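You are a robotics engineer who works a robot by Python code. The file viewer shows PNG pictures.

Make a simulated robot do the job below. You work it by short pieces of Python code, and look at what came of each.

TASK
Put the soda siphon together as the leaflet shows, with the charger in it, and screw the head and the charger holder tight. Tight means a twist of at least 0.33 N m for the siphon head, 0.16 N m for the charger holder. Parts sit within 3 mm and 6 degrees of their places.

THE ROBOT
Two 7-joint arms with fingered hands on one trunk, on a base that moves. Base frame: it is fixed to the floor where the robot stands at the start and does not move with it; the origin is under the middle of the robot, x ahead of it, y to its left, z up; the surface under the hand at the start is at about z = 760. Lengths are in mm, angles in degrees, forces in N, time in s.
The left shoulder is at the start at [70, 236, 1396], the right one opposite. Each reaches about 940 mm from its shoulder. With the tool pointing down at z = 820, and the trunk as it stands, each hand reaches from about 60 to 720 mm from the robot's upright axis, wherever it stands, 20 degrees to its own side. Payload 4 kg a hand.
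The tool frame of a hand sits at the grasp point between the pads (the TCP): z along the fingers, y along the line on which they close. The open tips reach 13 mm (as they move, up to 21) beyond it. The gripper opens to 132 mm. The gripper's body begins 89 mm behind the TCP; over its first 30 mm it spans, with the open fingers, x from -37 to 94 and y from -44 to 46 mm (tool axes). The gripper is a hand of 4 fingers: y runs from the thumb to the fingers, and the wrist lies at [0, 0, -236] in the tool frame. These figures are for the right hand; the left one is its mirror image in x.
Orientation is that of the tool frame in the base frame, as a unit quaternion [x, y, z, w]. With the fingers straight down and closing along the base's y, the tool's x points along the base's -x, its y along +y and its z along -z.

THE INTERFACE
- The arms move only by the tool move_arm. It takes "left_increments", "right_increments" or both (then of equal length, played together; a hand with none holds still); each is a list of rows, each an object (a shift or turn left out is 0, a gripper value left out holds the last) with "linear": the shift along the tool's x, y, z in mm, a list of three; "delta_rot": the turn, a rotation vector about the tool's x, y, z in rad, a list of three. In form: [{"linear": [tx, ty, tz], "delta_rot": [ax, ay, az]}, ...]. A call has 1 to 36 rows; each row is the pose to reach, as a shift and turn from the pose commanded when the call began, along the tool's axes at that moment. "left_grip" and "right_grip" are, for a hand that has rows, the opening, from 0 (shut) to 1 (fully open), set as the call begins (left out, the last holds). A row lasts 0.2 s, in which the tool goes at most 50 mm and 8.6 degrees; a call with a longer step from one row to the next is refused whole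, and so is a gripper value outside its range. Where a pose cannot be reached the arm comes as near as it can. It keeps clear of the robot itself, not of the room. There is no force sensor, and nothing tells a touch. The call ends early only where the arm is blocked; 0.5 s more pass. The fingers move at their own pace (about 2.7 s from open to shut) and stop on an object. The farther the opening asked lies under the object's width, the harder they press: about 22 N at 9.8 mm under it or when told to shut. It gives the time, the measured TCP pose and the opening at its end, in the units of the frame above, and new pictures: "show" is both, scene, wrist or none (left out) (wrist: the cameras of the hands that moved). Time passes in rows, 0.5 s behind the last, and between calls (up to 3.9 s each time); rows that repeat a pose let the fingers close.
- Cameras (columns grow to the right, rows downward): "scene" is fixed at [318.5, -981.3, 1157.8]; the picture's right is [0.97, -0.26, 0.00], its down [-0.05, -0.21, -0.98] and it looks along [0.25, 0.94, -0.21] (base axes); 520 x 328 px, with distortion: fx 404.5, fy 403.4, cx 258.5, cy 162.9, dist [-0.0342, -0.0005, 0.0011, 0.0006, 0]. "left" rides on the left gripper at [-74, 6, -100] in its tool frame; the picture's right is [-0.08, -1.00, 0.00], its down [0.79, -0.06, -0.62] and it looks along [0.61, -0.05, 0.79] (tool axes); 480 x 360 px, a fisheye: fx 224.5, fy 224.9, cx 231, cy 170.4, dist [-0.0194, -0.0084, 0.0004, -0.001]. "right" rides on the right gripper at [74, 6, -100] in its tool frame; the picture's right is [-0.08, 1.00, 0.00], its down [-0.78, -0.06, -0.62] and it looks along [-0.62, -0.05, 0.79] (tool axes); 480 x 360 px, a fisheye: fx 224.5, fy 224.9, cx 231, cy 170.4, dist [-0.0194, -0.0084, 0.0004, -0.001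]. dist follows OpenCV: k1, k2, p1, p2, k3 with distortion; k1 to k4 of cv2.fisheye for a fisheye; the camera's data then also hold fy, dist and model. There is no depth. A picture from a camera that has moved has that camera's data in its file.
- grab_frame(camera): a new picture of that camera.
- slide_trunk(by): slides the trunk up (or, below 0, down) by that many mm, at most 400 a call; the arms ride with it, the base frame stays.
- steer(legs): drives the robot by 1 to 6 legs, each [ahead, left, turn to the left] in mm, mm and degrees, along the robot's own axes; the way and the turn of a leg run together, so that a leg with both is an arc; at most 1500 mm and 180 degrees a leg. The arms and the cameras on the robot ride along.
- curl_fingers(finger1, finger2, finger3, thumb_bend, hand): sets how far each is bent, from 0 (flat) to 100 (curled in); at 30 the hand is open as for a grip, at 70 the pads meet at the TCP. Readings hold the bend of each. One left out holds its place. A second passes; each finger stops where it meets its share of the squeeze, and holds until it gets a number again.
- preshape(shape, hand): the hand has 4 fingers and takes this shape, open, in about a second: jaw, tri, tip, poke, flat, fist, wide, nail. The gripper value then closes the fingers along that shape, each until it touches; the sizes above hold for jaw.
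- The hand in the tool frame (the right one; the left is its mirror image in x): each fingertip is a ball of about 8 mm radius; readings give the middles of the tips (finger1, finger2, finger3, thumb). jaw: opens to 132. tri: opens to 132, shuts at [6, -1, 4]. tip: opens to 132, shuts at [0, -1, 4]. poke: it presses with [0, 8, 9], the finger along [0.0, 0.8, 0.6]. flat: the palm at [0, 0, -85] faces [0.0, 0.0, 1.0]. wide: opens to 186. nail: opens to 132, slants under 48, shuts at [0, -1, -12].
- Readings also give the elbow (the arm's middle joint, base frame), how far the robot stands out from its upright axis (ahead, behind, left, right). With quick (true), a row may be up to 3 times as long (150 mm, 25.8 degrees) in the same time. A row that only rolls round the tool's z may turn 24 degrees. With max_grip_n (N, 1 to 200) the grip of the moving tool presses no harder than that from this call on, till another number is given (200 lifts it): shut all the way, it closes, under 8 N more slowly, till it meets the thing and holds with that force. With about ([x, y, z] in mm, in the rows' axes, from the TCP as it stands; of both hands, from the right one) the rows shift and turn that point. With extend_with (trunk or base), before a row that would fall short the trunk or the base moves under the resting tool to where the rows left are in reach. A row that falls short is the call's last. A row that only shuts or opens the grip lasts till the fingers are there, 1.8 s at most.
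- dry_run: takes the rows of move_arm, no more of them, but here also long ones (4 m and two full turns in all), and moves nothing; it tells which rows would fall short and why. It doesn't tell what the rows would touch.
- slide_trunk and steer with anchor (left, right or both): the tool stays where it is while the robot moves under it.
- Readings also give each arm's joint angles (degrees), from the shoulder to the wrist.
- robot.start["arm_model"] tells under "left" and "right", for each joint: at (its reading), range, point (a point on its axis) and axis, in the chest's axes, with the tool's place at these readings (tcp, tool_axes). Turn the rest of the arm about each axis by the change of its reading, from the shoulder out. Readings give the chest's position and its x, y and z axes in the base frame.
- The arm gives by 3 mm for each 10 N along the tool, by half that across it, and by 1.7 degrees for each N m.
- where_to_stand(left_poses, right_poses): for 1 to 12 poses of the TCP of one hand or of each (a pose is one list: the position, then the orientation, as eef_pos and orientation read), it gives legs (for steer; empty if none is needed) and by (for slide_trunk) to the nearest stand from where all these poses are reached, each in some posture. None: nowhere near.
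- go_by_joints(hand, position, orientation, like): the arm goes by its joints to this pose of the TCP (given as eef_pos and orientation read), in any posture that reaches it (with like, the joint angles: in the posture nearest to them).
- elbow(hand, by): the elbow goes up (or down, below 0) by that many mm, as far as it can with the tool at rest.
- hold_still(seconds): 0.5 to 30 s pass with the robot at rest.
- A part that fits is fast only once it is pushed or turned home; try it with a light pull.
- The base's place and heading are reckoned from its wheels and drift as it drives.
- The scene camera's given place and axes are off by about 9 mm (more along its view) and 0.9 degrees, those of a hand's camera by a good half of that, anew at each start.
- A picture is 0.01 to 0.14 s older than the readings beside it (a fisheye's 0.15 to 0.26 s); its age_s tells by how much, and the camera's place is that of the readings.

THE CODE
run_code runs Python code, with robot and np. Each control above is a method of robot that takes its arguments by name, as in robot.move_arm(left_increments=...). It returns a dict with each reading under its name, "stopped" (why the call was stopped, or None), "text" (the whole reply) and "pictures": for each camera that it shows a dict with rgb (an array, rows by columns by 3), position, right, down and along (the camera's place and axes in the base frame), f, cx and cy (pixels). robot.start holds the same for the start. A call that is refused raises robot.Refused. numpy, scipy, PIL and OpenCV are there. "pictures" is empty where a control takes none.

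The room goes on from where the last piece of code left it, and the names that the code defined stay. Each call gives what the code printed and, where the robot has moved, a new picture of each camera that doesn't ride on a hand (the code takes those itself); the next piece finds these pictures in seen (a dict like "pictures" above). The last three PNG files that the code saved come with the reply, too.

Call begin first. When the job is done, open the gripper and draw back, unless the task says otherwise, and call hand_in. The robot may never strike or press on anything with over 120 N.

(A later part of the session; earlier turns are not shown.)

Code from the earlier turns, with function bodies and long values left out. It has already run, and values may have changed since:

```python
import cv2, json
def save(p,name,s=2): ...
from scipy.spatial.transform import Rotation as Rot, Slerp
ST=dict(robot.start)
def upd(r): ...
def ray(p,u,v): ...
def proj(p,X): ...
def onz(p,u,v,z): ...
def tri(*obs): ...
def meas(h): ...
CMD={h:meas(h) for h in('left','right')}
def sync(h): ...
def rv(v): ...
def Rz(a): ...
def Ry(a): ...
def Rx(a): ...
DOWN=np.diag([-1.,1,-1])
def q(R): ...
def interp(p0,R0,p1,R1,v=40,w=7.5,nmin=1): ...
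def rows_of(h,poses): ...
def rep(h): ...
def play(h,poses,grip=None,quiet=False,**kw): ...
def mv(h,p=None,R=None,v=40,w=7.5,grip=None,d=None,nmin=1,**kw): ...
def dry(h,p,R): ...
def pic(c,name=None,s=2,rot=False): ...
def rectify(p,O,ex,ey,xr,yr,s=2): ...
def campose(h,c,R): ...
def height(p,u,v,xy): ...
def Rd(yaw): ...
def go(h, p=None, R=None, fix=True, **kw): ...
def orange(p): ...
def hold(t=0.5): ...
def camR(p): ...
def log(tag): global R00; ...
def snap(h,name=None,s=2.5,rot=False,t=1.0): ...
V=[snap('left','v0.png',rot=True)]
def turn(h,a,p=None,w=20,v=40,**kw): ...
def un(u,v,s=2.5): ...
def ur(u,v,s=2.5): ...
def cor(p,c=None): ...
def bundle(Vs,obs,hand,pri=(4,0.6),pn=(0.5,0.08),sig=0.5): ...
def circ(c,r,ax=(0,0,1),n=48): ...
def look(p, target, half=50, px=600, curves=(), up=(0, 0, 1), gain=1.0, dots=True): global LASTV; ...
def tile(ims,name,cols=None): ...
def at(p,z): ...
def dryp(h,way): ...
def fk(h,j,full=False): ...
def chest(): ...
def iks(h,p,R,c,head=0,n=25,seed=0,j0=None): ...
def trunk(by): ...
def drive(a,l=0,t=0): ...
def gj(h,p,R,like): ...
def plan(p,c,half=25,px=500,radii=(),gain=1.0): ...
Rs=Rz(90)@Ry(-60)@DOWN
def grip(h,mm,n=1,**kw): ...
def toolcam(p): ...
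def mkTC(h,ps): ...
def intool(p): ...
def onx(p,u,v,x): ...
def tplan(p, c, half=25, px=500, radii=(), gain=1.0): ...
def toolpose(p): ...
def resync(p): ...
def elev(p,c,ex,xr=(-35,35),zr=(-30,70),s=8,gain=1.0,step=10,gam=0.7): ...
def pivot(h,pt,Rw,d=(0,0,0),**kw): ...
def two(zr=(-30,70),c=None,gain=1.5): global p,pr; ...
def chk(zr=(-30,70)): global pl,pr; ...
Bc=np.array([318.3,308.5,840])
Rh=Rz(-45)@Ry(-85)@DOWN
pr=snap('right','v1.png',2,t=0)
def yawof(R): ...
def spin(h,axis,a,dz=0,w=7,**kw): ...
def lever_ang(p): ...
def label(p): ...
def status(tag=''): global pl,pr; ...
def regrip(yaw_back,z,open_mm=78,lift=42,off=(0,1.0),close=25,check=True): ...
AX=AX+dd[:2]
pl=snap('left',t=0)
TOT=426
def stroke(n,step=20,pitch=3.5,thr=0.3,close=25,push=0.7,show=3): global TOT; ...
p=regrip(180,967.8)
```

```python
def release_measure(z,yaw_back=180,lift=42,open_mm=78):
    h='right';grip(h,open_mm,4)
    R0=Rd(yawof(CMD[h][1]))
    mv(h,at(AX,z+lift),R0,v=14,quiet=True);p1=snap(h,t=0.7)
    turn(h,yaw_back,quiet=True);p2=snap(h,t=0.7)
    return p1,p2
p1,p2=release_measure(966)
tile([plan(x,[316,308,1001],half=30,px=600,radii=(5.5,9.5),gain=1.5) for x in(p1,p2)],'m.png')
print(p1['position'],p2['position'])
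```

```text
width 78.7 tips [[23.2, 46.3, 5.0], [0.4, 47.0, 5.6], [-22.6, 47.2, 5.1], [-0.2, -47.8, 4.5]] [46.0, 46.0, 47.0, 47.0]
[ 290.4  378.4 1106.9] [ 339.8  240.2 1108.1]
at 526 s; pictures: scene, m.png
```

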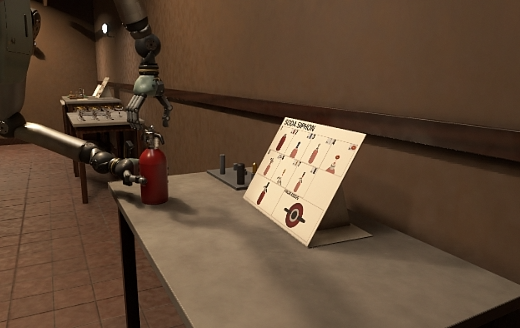

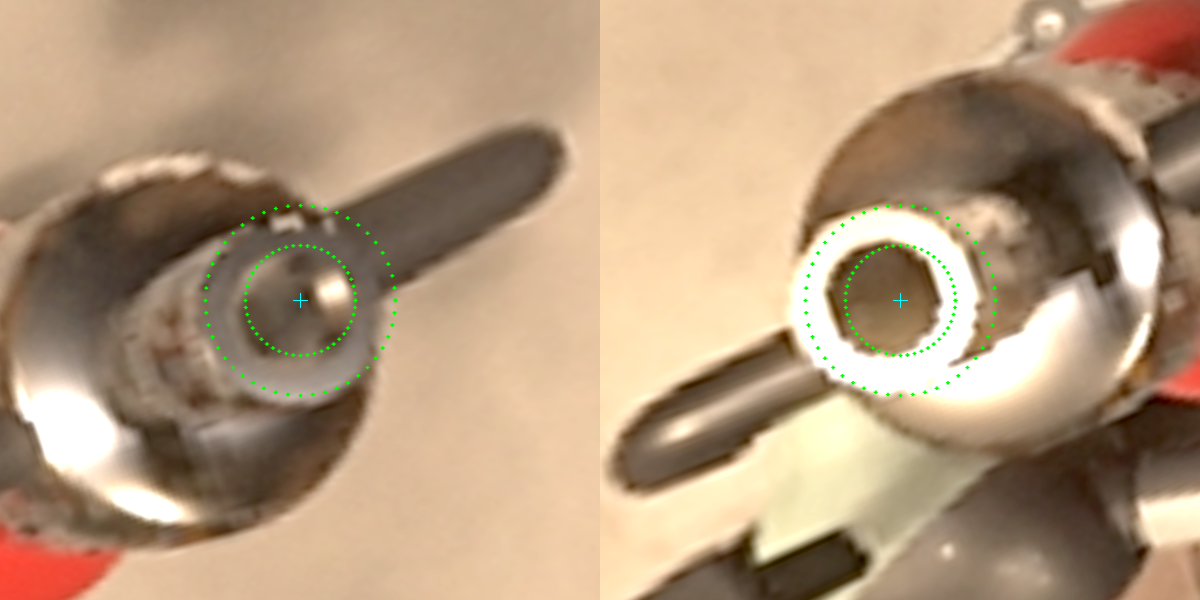

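```python
def down_to(z,yaw,off=(0,1.0)):
    R1=Rd(yaw);p0=CMD['right'][0]
    mv('right',at(AX,p0[2])-R1[:,0]*off[0]-R1[:,1]*off[1],R1,quiet=True)
    mv('right',at(CMD['right'][0],z),v=10,quiet=True)
    p=snap('right',t=0.7);print('before close',toolpose(p)[0]);return p
p=down_to(967.3,119)
tile([tplan(p,[0,1,-33],half=35,px=350,radii=(5.5,9.5),gain=1.5)],'m2.png')
stroke(9,thr=0.18,pitch=3)
```

```text
before close [315.1 310.5 968. ]
width 35.5 tips [[22.5, 21.3, 4.6], [-0.2, 30.7, 6.0], [-23.3, 18.3, 3.7], [-0.5, -28.6, 3.5]] [62.0, 56.0, 65.0, 58.0]
start yaw 119.0 pos [314.9 310.4 967.8] err [-2.2 -0.6  1.2] rot [0.02, 0.29, -0.33] j7 -16.5 w 35.5 | L err [-1.  -1.1 -0.4] [0.07, -0.31, 0.17]
986 yaw 99.0 pos [317.1 310.9 967.3] err [-0.1  0.3  0.9] rot [0.0, 0.33, -0.05] j7 0.5 w 35.5 | L err [-1.  -1.3 -0.5] [0.05, -0.29, 0.11]
1006 yaw 79.0 pos [316.2 310.2 967.9] err [-1.  -0.1  1.6] rot [0.15, 0.01, -0.5] j7 18.8 w 35.5 | L err [-1.9 -0.8 -0.2] [0.09, -0.28, 0.12]
1026 yaw 59.0 pos [316.  309.1 966.1] err [-1.  -0.9 -0. ] rot [0.01, 0.04, -0.39] j7 36.7 w 35.5 | L err [-2.  -0.7 -0.1] [0.11, -0.36, 0.1]
1046 yaw 39.0 pos [316.1 307.6 967. ] err [-0.7 -2.1  1.1] rot [0.3, 0.18, -0.22] j7 55.0 w 35.1 | L err [-1.9 -1.  -0.8] [0.2, -0.4, 0.12]
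1066 yaw 19.0 pos [316.4 307.8 966.9] err [-0.1 -1.8  1.1] rot [0.35, 0.05, -0.55] j7 73.6 w 35.1 | L err [-1.9 -0.9 -0.9] [0.16, -0.34, 0.08]
1086 yaw -1.0 pos [315.3 307.8 966. ] err [-0.8 -1.7  0.4] rot [0.38, 0.14, -0.3] j7 92.2 w 35.1 | L err [-1.9 -0.4 -0.7] [0.04, -0.2, -0.14]
1106 yaw -21.0 pos [313.1 308.1 966.1] err [-2.8 -1.5  0.6] rot [0.38, 0.26, 0.39] j7 112.0 w 35.0 | L err [-2.  -1.4 -1.4] [0.06, -0.27, -0.25]
resistance
at 543 s; pictures: scene, m2.png, m.png
```

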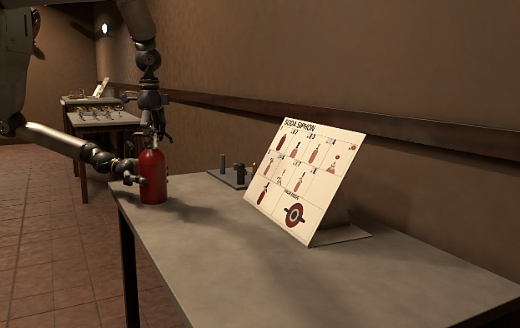

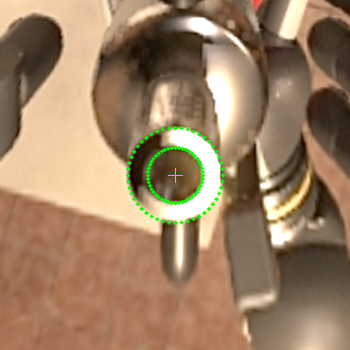

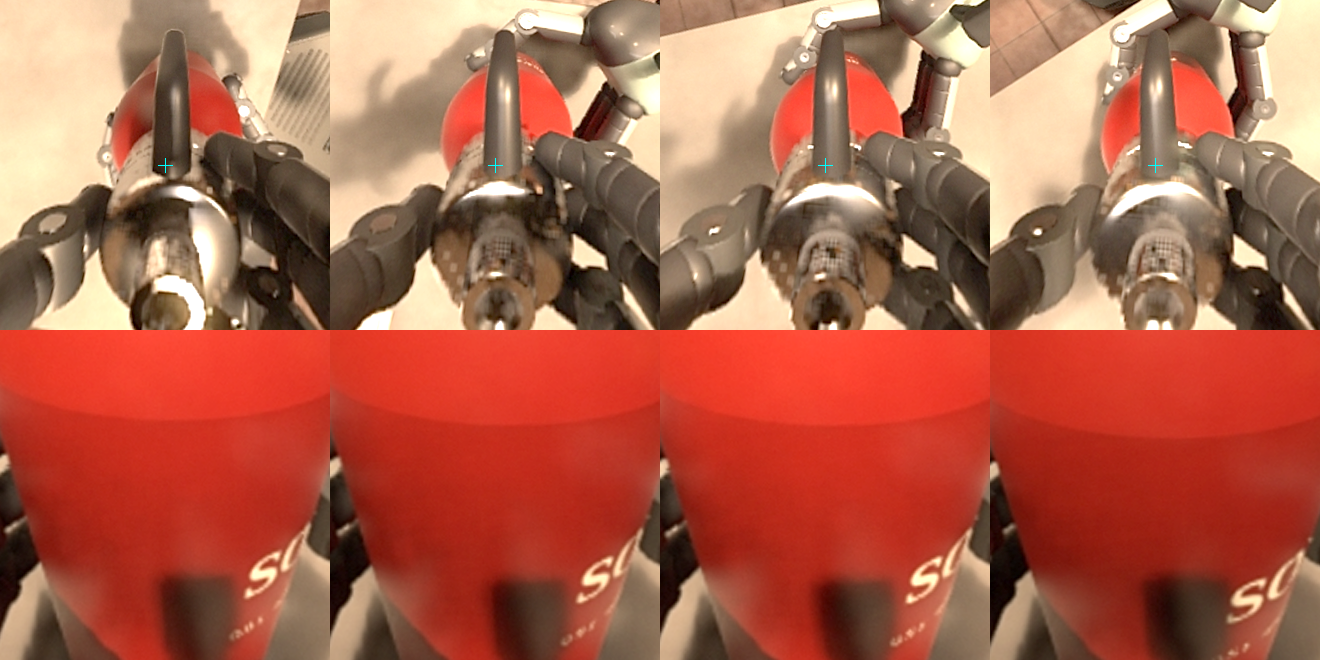

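```python
ims=[]
for i in range(3):
    spin('right',AX,-5,w=2.5);TOT+=5
    a,im=status(str(TOT));ims.append(im);print('   ',ST['left_fingertips'],ST['right_fingertips'])
tile(ims,'m.png');save(pl,'v0.png',2)
```

```text
1111 yaw -26.0 pos [312.4 309.1 966.4] err [-3.4 -0.5  1. ] rot [0.42, 0.17, 0.57] j7 116.6 w 35.0 | L err [-1.7 -1.1 -1.4] [0.06, -0.26, -0.39]
    [[-22.9, 45.8, 5.2], [0.1, 46.6, 4.9], [22.4, 47.3, 4.5], [0.3, -45.4, 3.8]] [[22.5, 21.3, 4.6], [-0.2, 30.7, 6.0], [-23.3, 18.3, 3.7], [0.8, -28.0, 3.0]]
1116 yaw -31.0 pos [311.9 310.8 965.7] err [-3.8  1.1  0.2] rot [0.38, -0.03, 0.58] j7 121.6 w 35.0 | L err [-1.6 -1.  -1.4] [0.06, -0.25, -0.34]
    [[-22.9, 45.8, 5.2], [0.1, 46.6, 4.9], [22.4, 47.3, 4.5], [0.3, -45.4, 3.8]] [[22.5, 21.3, 4.6], [-0.2, 30.7, 6.0], [-23.3, 18.3, 3.7], [0.8, -28.0, 3.0]]
1121 yaw -36.0 pos [311.5 310.8 966.2] err [-4.1  1.1  0.7] rot [0.63, 0.29, 0.6] j7 125.9 w 34.9 | L err [-1.  -2.  -1.3] [-0.06, -0.22, -0.58]
    [[-22.9, 45.8, 5.2], [0.1, 46.6, 4.9], [22.4, 47.3, 4.5], [0.3, -45.4, 3.8]] [[23.0, 18.5, 5.0], [-0.2, 30.7, 6.0], [-23.3, 19.0, 4.3], [0.8, -28.0, 3.0]]
at 547 s; pictures: scene, m.png, v0.png
```

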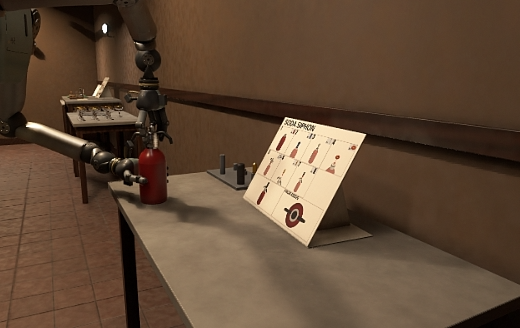

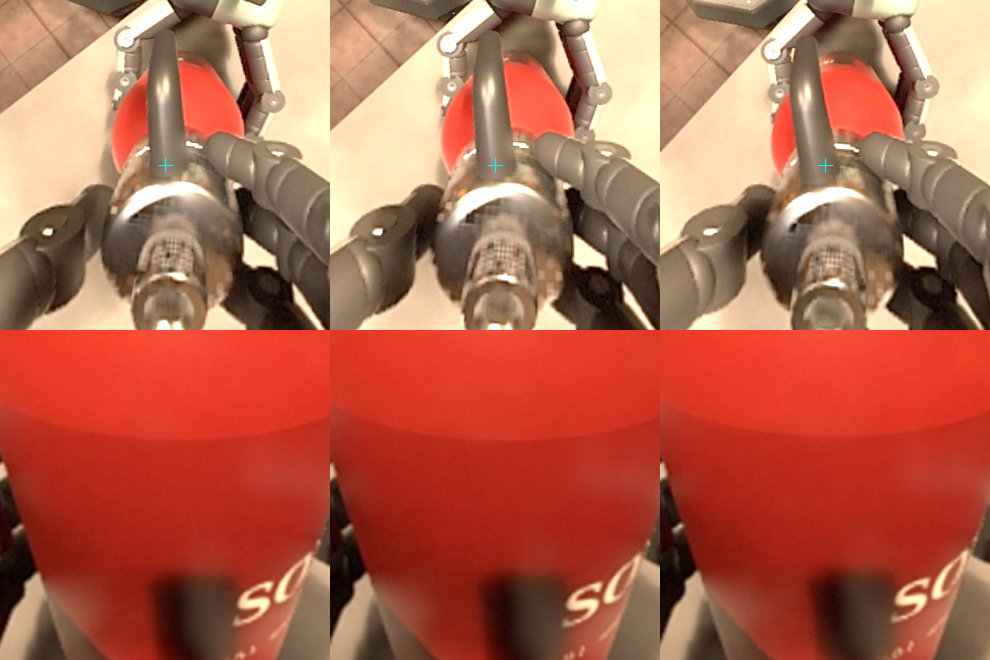

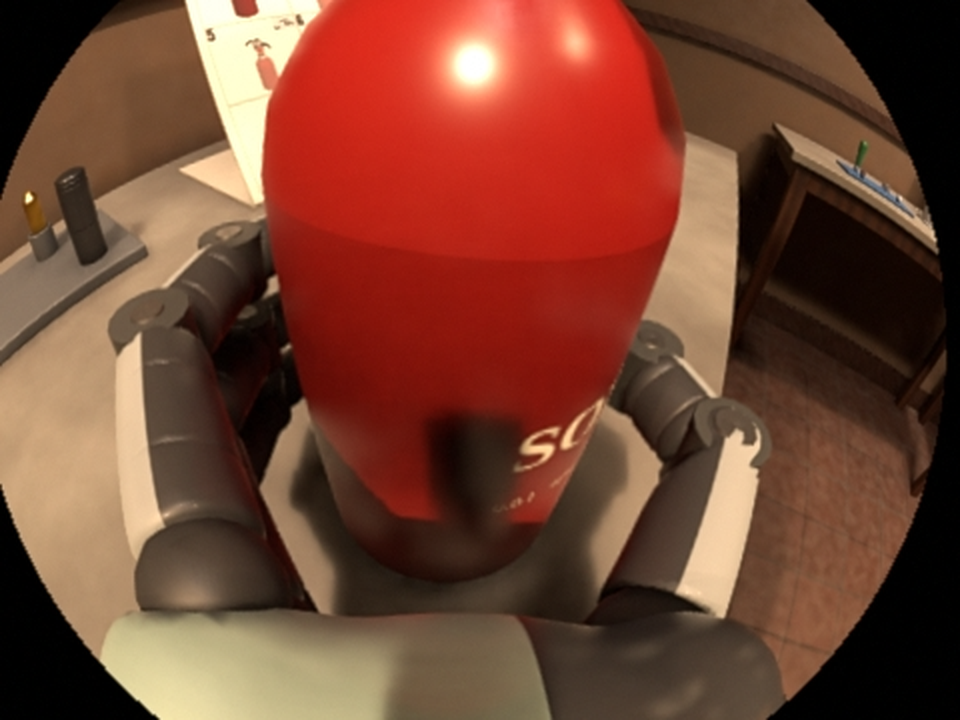

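```python
def yawd(pa,pb): return np.degrees(Rot.from_matrix(toolpose(pa)[1]@toolpose(pb)[1].T).as_rotvec())
def imgyaw(pa,pb,mask=None):
    # camera rotation from far background features
    ga,gb=[cv2.cvtColor(x['rgb'],cv2.COLOR_RGB2GRAY) for x in(pa,pb)]
    f=cv2.goodFeaturesToTrack(ga,200,0.02,6,mask=mask);g,st,_=cv2.calcOpticalFlowPyrLK(ga,gb,f,None,winSize=(15,15))
    return f[st[:,0]==1,0],g[st[:,0]==1,0]
prL,plL=pr,pl;jR=ST['right_joint angles'];jL=ST['left_joint angles']
grip('right',78,5)
a,im=status('free')
print('right',np.round(yawd(prL,pr),2).tolist(),np.array(jR)-ST['right_joint angles']);print('left',np.round(yawd(plL,pl),2).tolist(),np.array(jL)-ST['left_joint angles'])
save(pr,'v0.png',2);save(prL,'v1.png',2)
```

```text
width 77.9 tips [[23.4, 46.7, 4.7], [0.0, 47.2, 5.3], [-23.8, 47.1, 4.9], [0.0, -47.7, 4.3]] [47.0, 46.0, 47.0, 47.0]
free yaw -36.0 pos [314.  309.  965.7] err [-1.6 -0.7  0.3] rot [0.44, 0.18, -0.01] j7 126.4 w 77.9 | L err [-1.1 -1.1 -0.1] [0.07, -0.24, 0.12]
right [0.19, 0.11, 0.61] [ 0.1  0.1  0.1  0.3  0.1  0.1 -0.5]
left [-0.12, 0.02, -0.69] [ 0.4  0.3 -0.1 -0.2 -0.5  0.1  0.3]
at 550 s; pictures: scene, v0.png, v1.png
```

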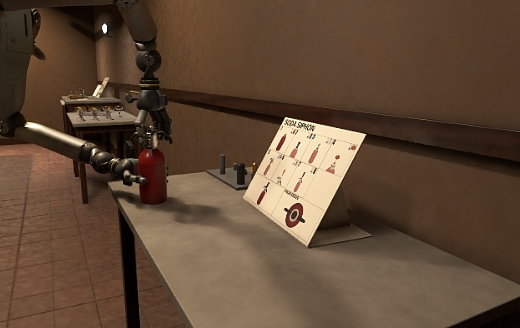

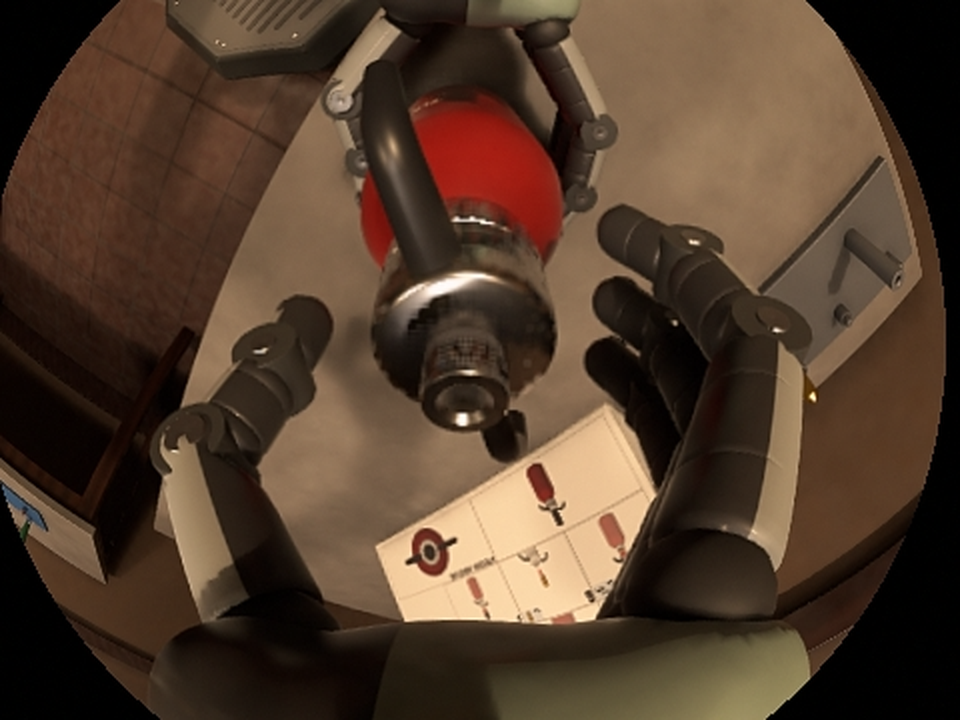

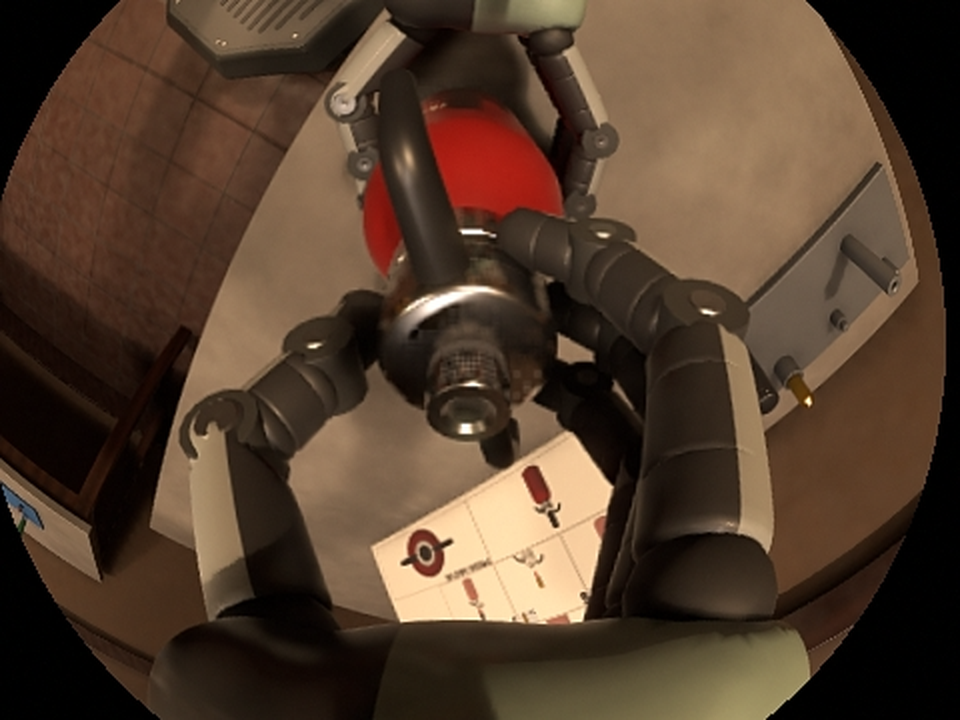

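```python
p1,p2=release_measure(966,yaw_back=182)
tile([plan(x,[314,309,1000.5],half=30,px=600,radii=(5.5,9.5),gain=1.5) for x in(p1,p2)],'m.png')
print(p1['position'],p2['position'],toolpose(p2)[0]-CMD['right'][0],toolpose(p1)[0]-CMD['right'][0])
```

```text
width 77.9 tips [[23.4, 46.7, 4.7], [0.0, 47.2, 5.3], [-23.8, 47.1, 4.9], [0.0, -47.7, 4.3]] [47.0, 46.0, 47.0, 47.0]
[ 258.8  357.  1107.8] [ 371.6  264.1 1108.8] [-2.2  0.2  0.1] [-1.5 -0.9 -1. ]
at 556 s; pictures: scene, m.png
```

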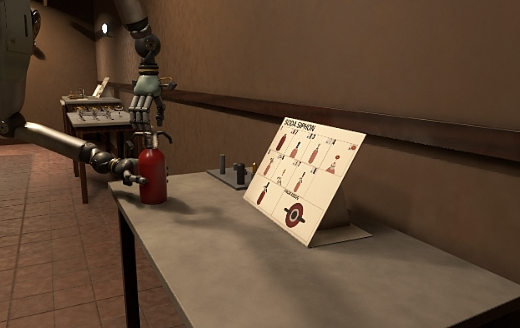

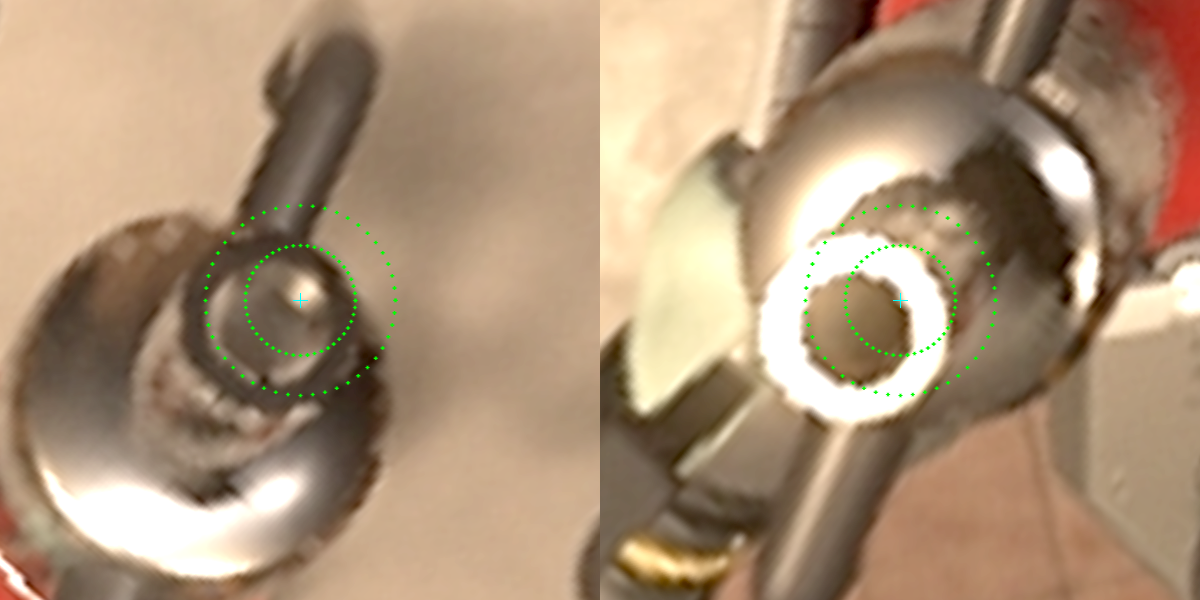

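```python
AX=np.array([313.5,312.9])
p=down_to(973,146,off=(0,1.5))
tile([tplan(p,[0,1.5,-28],half=45,px=450,radii=(5.5,9.5),gain=1.5)],'m2.png')
a,im=status('open');pr0,pl0=pr,pl
grip('right',25,8)
a,im=status('closed');ims=[im]
for i in range(6):
    spin('right',AX,-5,w=2.5)
    a,im=status(str(i));ims.append(im)
    lr=np.degrees(Rot.from_matrix(toolpose(pr)[1]@CMD['right'][1].T).as_rotvec()[2])-np.degrees(Rot.from_matrix(toolpose(pr0)[1]@Rd(146).T).as_rotvec()[2]);ll=yawd(pl,pl0)[2]
    print('    lag right %.2f left %.2f'%(lr,ll),ST['right_fingertips'])
    if (lr-ll)/2>0.95: break
tile(ims[-4:],'m.png')
```

```text
before close [313.3 313.8 972.3]
open yaw 146.0 pos [313.4 313.8 972.3] err [-0.9 -0.3 -0.7] rot [0.16, -0.02, -0.24] j7 -43.5 w 77.9 | L err [-0.9 -1.  -0.1] [0.07, -0.25, 0.17]
width 34.7 tips [[23.0, 18.9, 5.2], [0.3, 30.1, 5.1], [-23.1, 21.1, 5.5], [0.1, -28.1, 2.0]] [64.0, 56.0, 62.0, 59.0]
closed yaw 146.0 pos [313.4 314.1 972. ] err [-1.  0. -1.] rot [0.11, 0.01, -0.26] j7 -43.5 w 34.7 | L err [-1.5 -0.4 -0.9] [0.07, -0.28, 0.24]
0 yaw 141.0 pos [314.  314.6 971.8] err [-0.5  0.5 -1.2] rot [0.27, 0.14, 0.38] j7 -39.8 w 34.1 | L err [-0.9 -0.4 -0.9] [0.08, -0.23, -0.23]
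    lag right 0.63 left -0.41 [[23.0, 18.9, 5.2], [-0.2, 30.4, 6.6], [-23.1, 21.1, 5.5], [0.0, -27.0, 3.0]]
1 yaw 136.0 pos [314.4 314.5 971.9] err [-0.2  0.5 -1.1] rot [-0.05, -0.06, 0.48] j7 -35.4 w 33.9 | L err [-1.3 -1.4 -0.5] [-0.1, -0.26, -0.47]
    lag right 0.72 left -0.64 [[23.3, 18.2, 3.7], [-0.2, 30.4, 6.6], [-23.1, 22.0, 4.9], [0.0, -27.0, 3.0]]
2 yaw 131.0 pos [313.3 314.1 972.6] err [-1.3  0.2 -0.4] rot [0.22, 0.08, 0.71] j7 -31.2 w 34.2 | L err [-1.5 -1.  -0.5] [-0.05, -0.33, -0.54]
    lag right 0.95 left -0.71 [[23.3, 18.2, 3.7], [-0.2, 30.4, 6.6], [-23.1, 22.0, 4.9], [0.0, -27.0, 3.0]]
3 yaw 126.0 pos [314.3 313.1 972.7] err [-0.4 -0.6 -0.3] rot [0.04, 0.2, 0.97] j7 -27.0 w 34.3 | L err [-1.6 -1.  -0.5] [-0.05, -0.35, -0.6]
    lag right 1.22 left -0.77 [[22.7, 17.2, 4.1], [-0.2, 30.4, 6.6], [-23.1, 22.0, 4.9], [0.0, -27.0, 3.0]]
at 568 s; pictures: scene, m2.png, m.png
```

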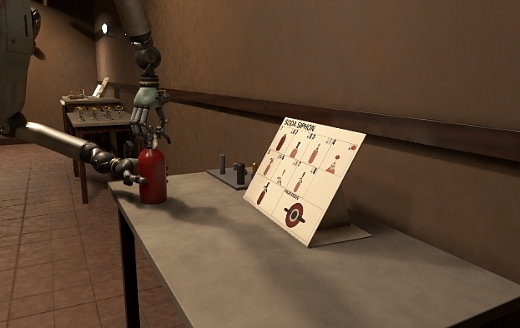

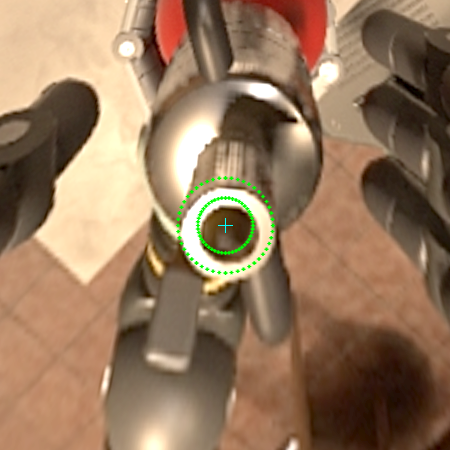

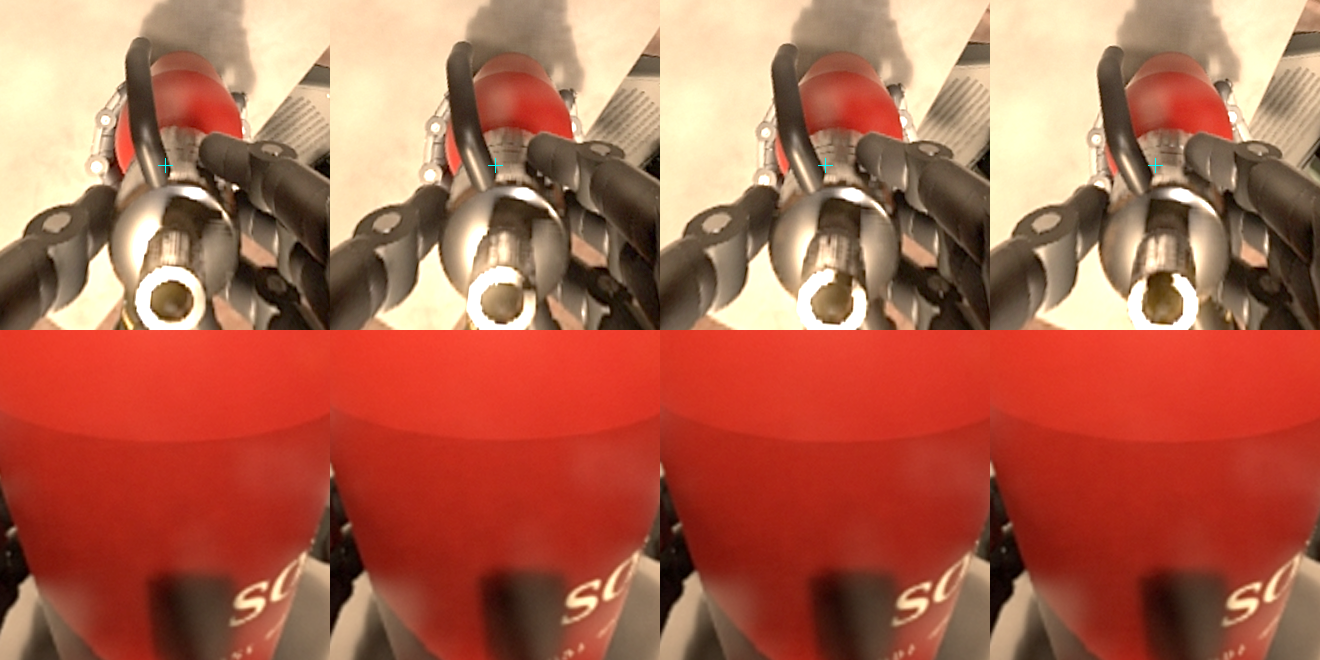

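```python
spin('right',AX,-4,w=2)
a,im=status('load');prL,plL=pr,pl;jR=ST['right_joint angles'];jL=ST['left_joint angles']
grip('right',78,5)
a,im2=status('free')
print('right',np.round(yawd(prL,pr),2).tolist(),np.array(jR)-ST['right_joint angles']);print('left',np.round(yawd(plL,pl),2).tolist(),np.array(jL)-ST['left_joint angles'])
tile([im,im2],'m.png')
mv('right',d=[0,0,60],v=12)
```

```text
load yaw 122.0 pos [315.1 312.8 971.7] err [ 0.3 -0.9 -1.3] rot [0.0, 0.22, 0.83] j7 -23.5 w 34.6 | L err [-1.9 -0.7 -0.7] [0.13, -0.34, -0.73]
width 78.8 tips [[22.3, 46.9, 5.0], [0.5, 46.7, 3.6], [-22.8, 46.6, 5.8], [-0.6, -48.8, 4.6]] [46.0, 46.0, 46.0, 46.0]
free yaw 122.0 pos [312.8 312.6 972.4] err [-2.  -1.1 -0.6] rot [-0.1, 0.22, -0.2] j7 -22.6 w 78.8 | L err [-1.3  0.5 -1.1] [-0.04, -0.26, -0.0]
right [0.1, -0.0, 1.03] [ 0.1 -0.1 -0.1  0.   0.3  0.  -0.9]
left [0.17, -0.08, -0.72] [ 0.4  0.5 -0.1 -0.3 -0.6  0.2  0.2]
right pos [ 315.1  313.4 1033.7] err [ 0.3 -0.3  0.7] roterr [-0.   0.2 -0.3] w 78.8 j [ 118.4   -3.6 -119.4   96.7  -55.9   24.8  -22. ]
at 574 s; pictures: scene, m.png
```

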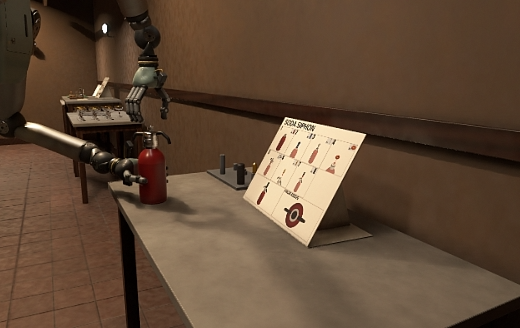

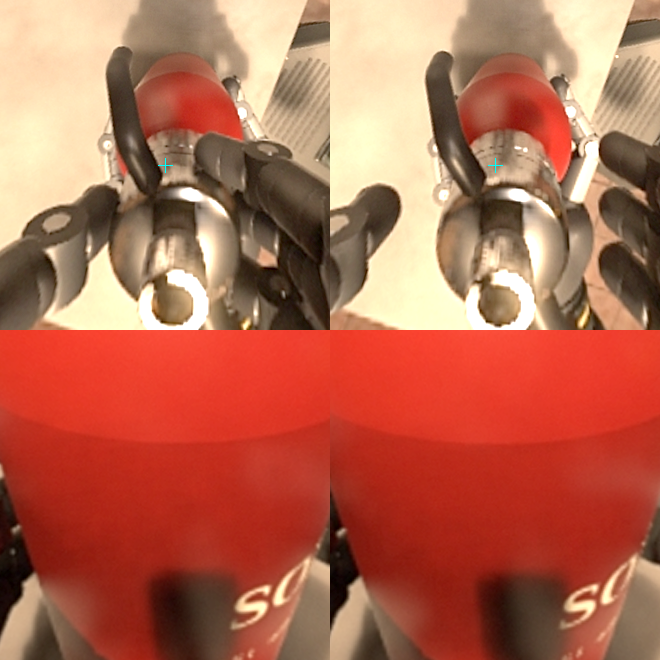

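```python
mv('right',[320,150,1100],Rd(90))
grip('left',132,6)
mv('left',Bc-Rh[:,2]*140,Rh,v=15)
mv('left',[220,480,960],Rh,v=30)
print(dryp('left',[([300,560,1080],Rz(-45)@Ry(-45)@DOWN),([380,560,1130],Rd(-90)),([380,560,1130],Rd(-200))]))
```

```text
right pos [ 317.4  151.7 1100.9] err [-2.6  1.7  0.9] roterr [ 0.2 -0.2 -0.2] w 78.8 j [ 126.4   22.9 -119.   113.6  -64.2   24.9   -2.5]
width 131.8 tips [[-23.2, 73.7, 4.1], [0.6, 74.1, 6.0], [23.7, 73.8, 4.3], [-0.4, -76.2, 4.1]] [30.0, 30.0, 30.0, 27.0]
left pos [217.  406.8 849.2] err [-2.7 -0.3 -3. ] roterr [ 0.  -0.3  0.1] w 131.8 j [-36.9  23.7   1.6 103.9 -34.7  26.5  92.6]
left pos [217.1 478.7 958.6] err [-2.9 -1.3 -1.4] roterr [ 0.1 -0.2  0. ] w 131.8 j [-46.7  29.2  19.6 120.6 -37.3  26.1 109. ]
11 rows: every row is in reach
at 583 s; pictures: scene
```

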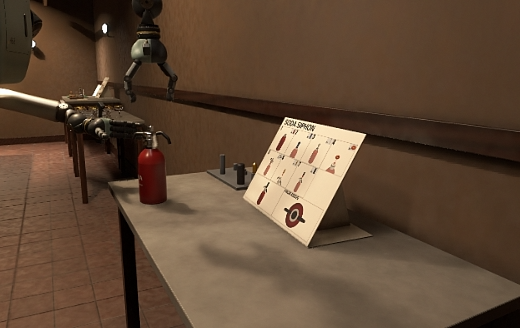

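```python
mv('left',[300,560,1080],Rz(-45)@Ry(-45)@DOWN);mv('left',[380,560,1130],Rd(-90));turn('left',-110)
print(ST['left_elbow'])
for j in iks('left',[390,543,1150],Rd(-240),chest()[0],n=3,j0=[129.7,38.1,-132.3,94.7,-72.2,29.1,-10.3]): print(j)
```

```text
left pos [ 296.1  559.5 1076.9] err [-3.9 -0.5 -3.1] roterr [ 0.1 -0.1  0. ] w 131.8 j [-38.   70.7  45.4 133.9 -60.7   3.5 166. ]
left pos [ 377.3  562.  1129. ] err [-2.7  2.  -1. ] roterr [-0.2 -0.2 -0. ] w 131.8 j [-42.6 138.1  41.4 103.7 -69.   29.1 143.2]
left pos [ 379.1  559.  1127.9] err [-0.9 -1.  -2.1] roterr [-0.1 -0.1 -0. ] w 131.8 j [-41.1 139.4  38.9 104.1 -66.6  30.1  34.2]
[121.0, 694.2, 1511.8]
[ 134.5   38.7 -133.4   98.5  -72.9   31.3   -8.5]
[-42.7 143.3  41.6  99.3 -68.3  33.4  -6.9]
at 590 s; pictures: scene
```

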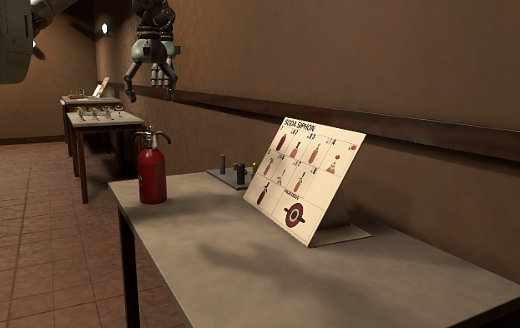

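```python
mv('right',[320,20,1120],Rd(45))
gj('left',[390,543,1150],Rd(-240),[134.5,38.7,-133.4,98.5,-72.9,31.3,-8.5])
drive(0,-93)
mv('right',[318,0,1100],Rz(45)@Ry(-30)@DOWN);mv('right',[305,190,1035],Rs)
drive(160);trunk(-90)
print(ST['chest position'])
```

```text
right pos [ 317.7   19.4 1118.7] err [-2.3 -0.6 -1.3] roterr [-0.  -0.  -0.2] w 78.8 j [ 131.3   41.7 -123.7  117.4  -72.5   24.3   25. ]
None left pos [ 390.9  543.7 1150.5] err [0.9 0.7 0.5] roterr [ 0.  -0.2 -0.3] w 131.8 j [ 136.1   39.2 -134.7  100.   -72.2   31.2   -7.7] [131.8, 685.5, 1512.4]
None [-154.2, 158.7, -0.6] [-149.2  161.7 1323. ] dyaw 0.09
left pos [ 388.3  453.8 1149.9] err [-1.2  0.4 -0.6] roterr [0.1 0.1 0.2] w 131.8 j [ 136.    39.  -134.7   99.8  -72.3   31.3   -7.5]
right pos [ 317.2  -68.6 1118.3] err [-3.   1.1 -2.2] roterr [-0.1  0.1 -0.3] w 78.8 j [ 131.6   41.5 -124.2  117.4  -72.1   24.4   25.2]
right pos [ 315.     1.6 1097.6] err [-3.   1.6 -2.4] roterr [ 0.1 -0.3 -0.4] w 78.8 j [ 124.7   59.6 -120.2  136.9  -51.8   -3.6   30.6]
right pos [ 301.5  187.9 1033.2] err [-3.5 -2.1 -1.8] roterr [-0.2 -0.  -0.1] w 78.8 j [  94.9   45.6 -121.2  117.    -7.7   13.9  -19.6]
None [4.1, 157.9, -0.4] [  10.1  158.3 1318.7] dyaw 0.18
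left pos [ 547.1  453.  1150. ] err [-2.6  0.8  0.9] roterr [ 0.1  0.1 -0. ] w 131.8 j [ 136.3   39.  -134.6   99.7  -72.6   31.6   -7.6]
right pos [ 462.7  187.9 1034.1] err [-3.3 -0.6  0.5] roterr [-0.1 -0.  -0.2] w 78.8 j [  94.9   45.6 -121.2  117.    -7.7   13.8  -19.5]
None [9.1, 159.2, 1232.1]
left pos [ 546.8  452.6 1061.2] err [-2.9  0.4  2.1] roterr [ 0.1  0.1 -0. ] w 131.8 j [ 136.1   39.  -134.6   99.8  -72.4   31.4   -7.5]
right pos [461.3 188.2 943.5] err [-4.7 -0.3 -0.1] roterr [-0.2 -0.  -0.3] w 78.8 j [  94.6   45.5 -121.3  116.8   -7.5   13.8  -19.8]
[9.1, 159.2, 1232.1]
at 611 s; pictures: scene
```

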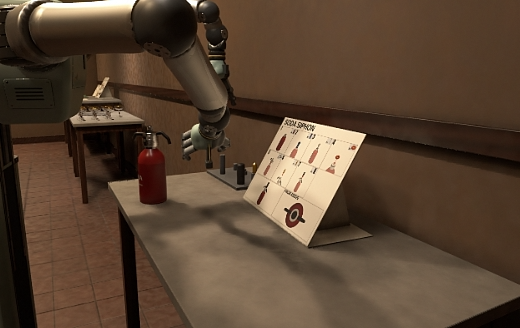

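```python
grip('right',132,4)
mv('left',[660,450,960],Rd(-200),grip=40/132,v=30)
p=snap('left');resync(p)
mv('left',[670,450,890],Rd(-170),v=20);C1=snap('left','v0.png',rot=True)
turn('left',-110,[670,450,890]);C2=snap('left','v1.png')
turn('left',-70,[650,440,890]);C3=snap('left','v2.png')
```

```text
width 131.9 tips [[22.4, 74.3, 5.6], [0.0, 74.1, 6.7], [-22.6, 73.7, 6.2], [0.5, -74.8, 3.4]] [30.0, 30.0, 29.0, 30.0]
left pos [657.2 451.2 959.9] err [-2.8  1.2 -0.1] roterr [-0.1  0.4  0.1] w 41.3 j [ 113.2   26.9 -131.5   68.7  -68.6   30.1   20.3]
resync left [-1.   1.3  0. ] [-0.1  0.2  0.1]
left pos [670.2 450.9 889.6] err [ 0.2  0.9 -0.4] roterr [ 0.4 -0.1  0.2] w 41.3 j [ 102.5   26.8 -125.1   62.4  -68.3   22.8   47.2]
left pos [669.9 448.8 890.2] err [-0.1 -1.2  0.2] roterr [ 0.2 -0.1  0. ] w 41.3 j [ 103.9   26.  -128.3   63.1  -66.    24.9  -61.3]
left pos [649.9 439.4 890.3] err [-0.1 -0.6  0.3] roterr [ 0.1 -0.1 -0.1] w 41.3 j [ 105.2   28.9 -126.5   70.6  -66.4   21.6 -127.7]
at 625 s; pictures: scene, v0.png, v1.png, v2.png
```

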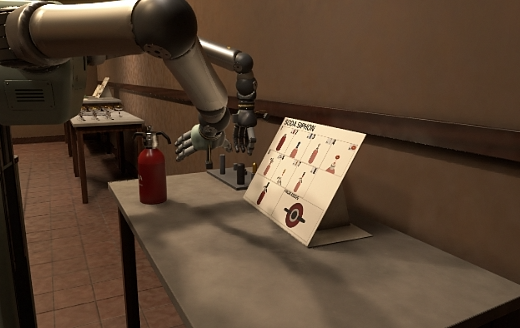

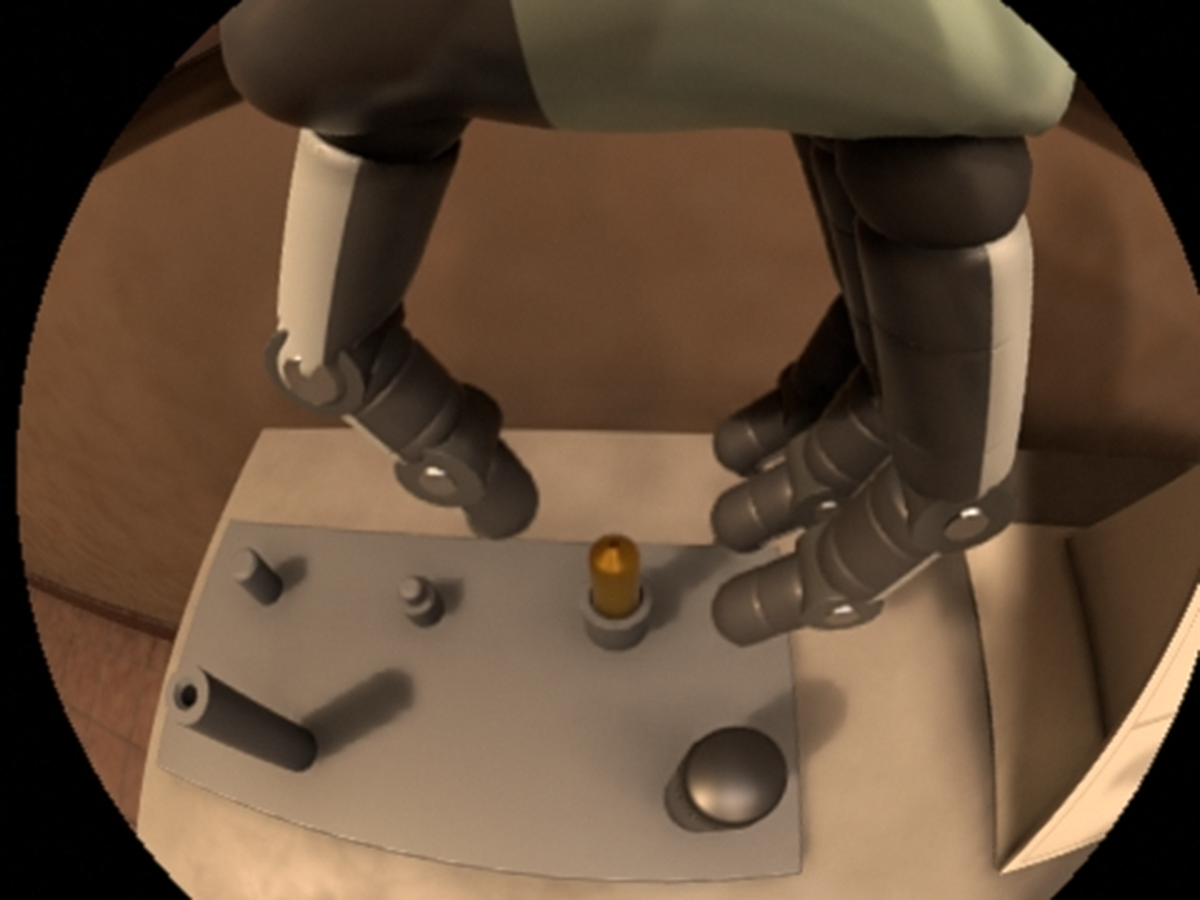

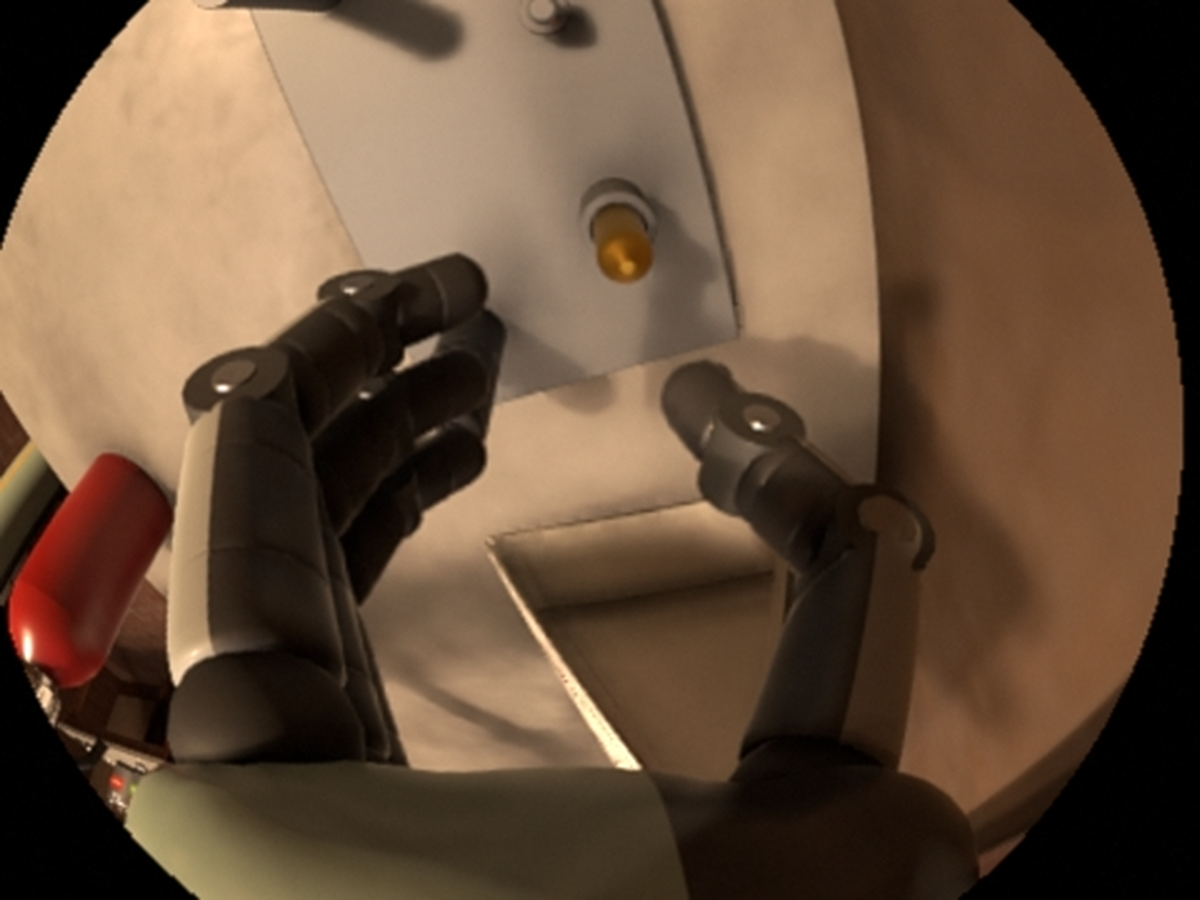

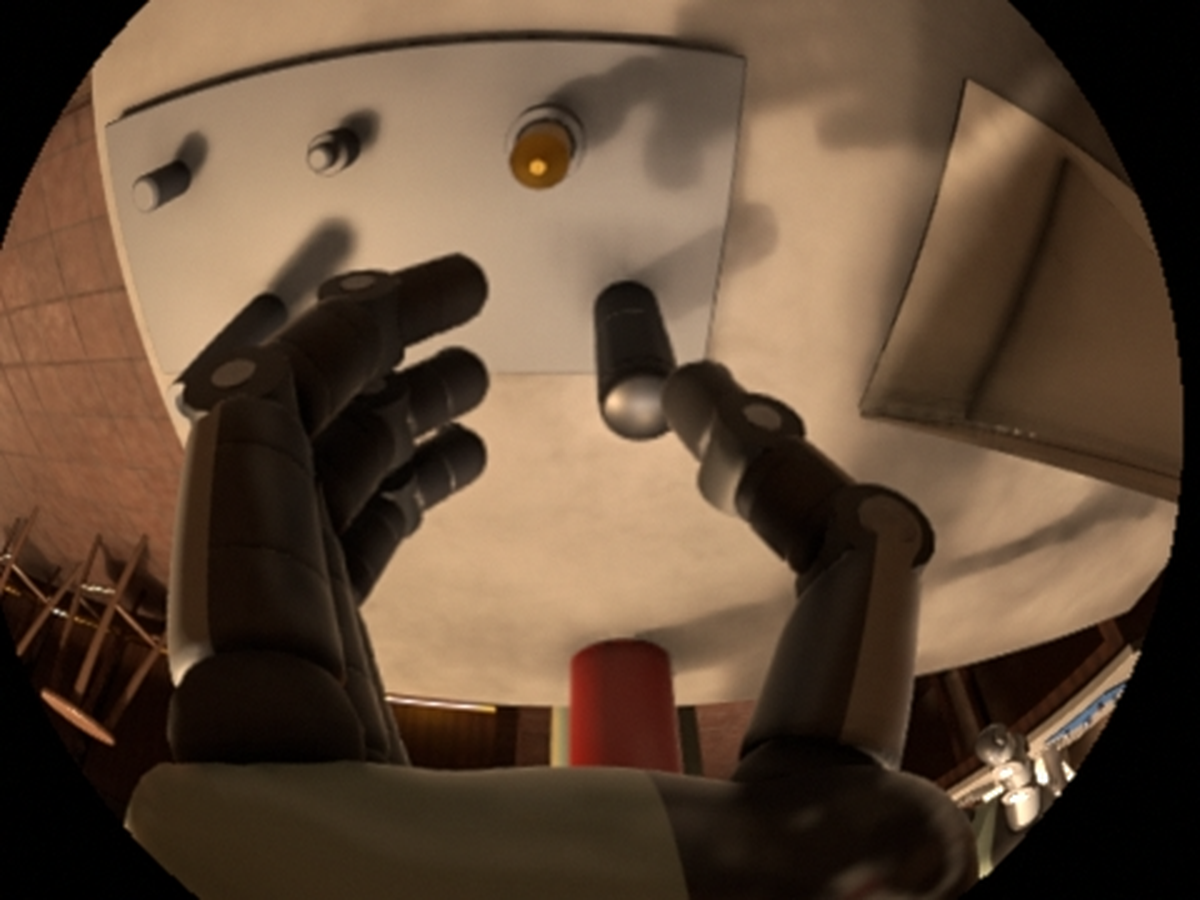

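```python
Cc,e=tri((cor(C1),*ur(614,558)),(cor(C2),*un(625,256)),(cor(C3),*un(540,160)));print(Cc,e)
Hd,e=tri((cor(C1),*ur(735,777)),(cor(C3),*un(638,407)));print(Hd,e)
cc=[circ(Cc,9),circ(at(Cc,795),9),circ(Cc+[0,0,10],1)];chh=[circ(Hd,14),circ(at(Hd,771),14)]
pr=snap('right',t=0)
tile([look(x,at(Cc,810),45,400,cc,gain=1.3) for x in(C1,C2,V[5],pr)]+[look(x,at(Hd,812),55,400,chh,gain=1.6) for x in(C1,C3,V[5],pr)],'m.png',4)
```

```text
[688.5 460.8 829.8] [1.  0.3 1.1]
[622.6 411.5 847.3] [1.5 1.5]
at 625 s; pictures: m.png
```

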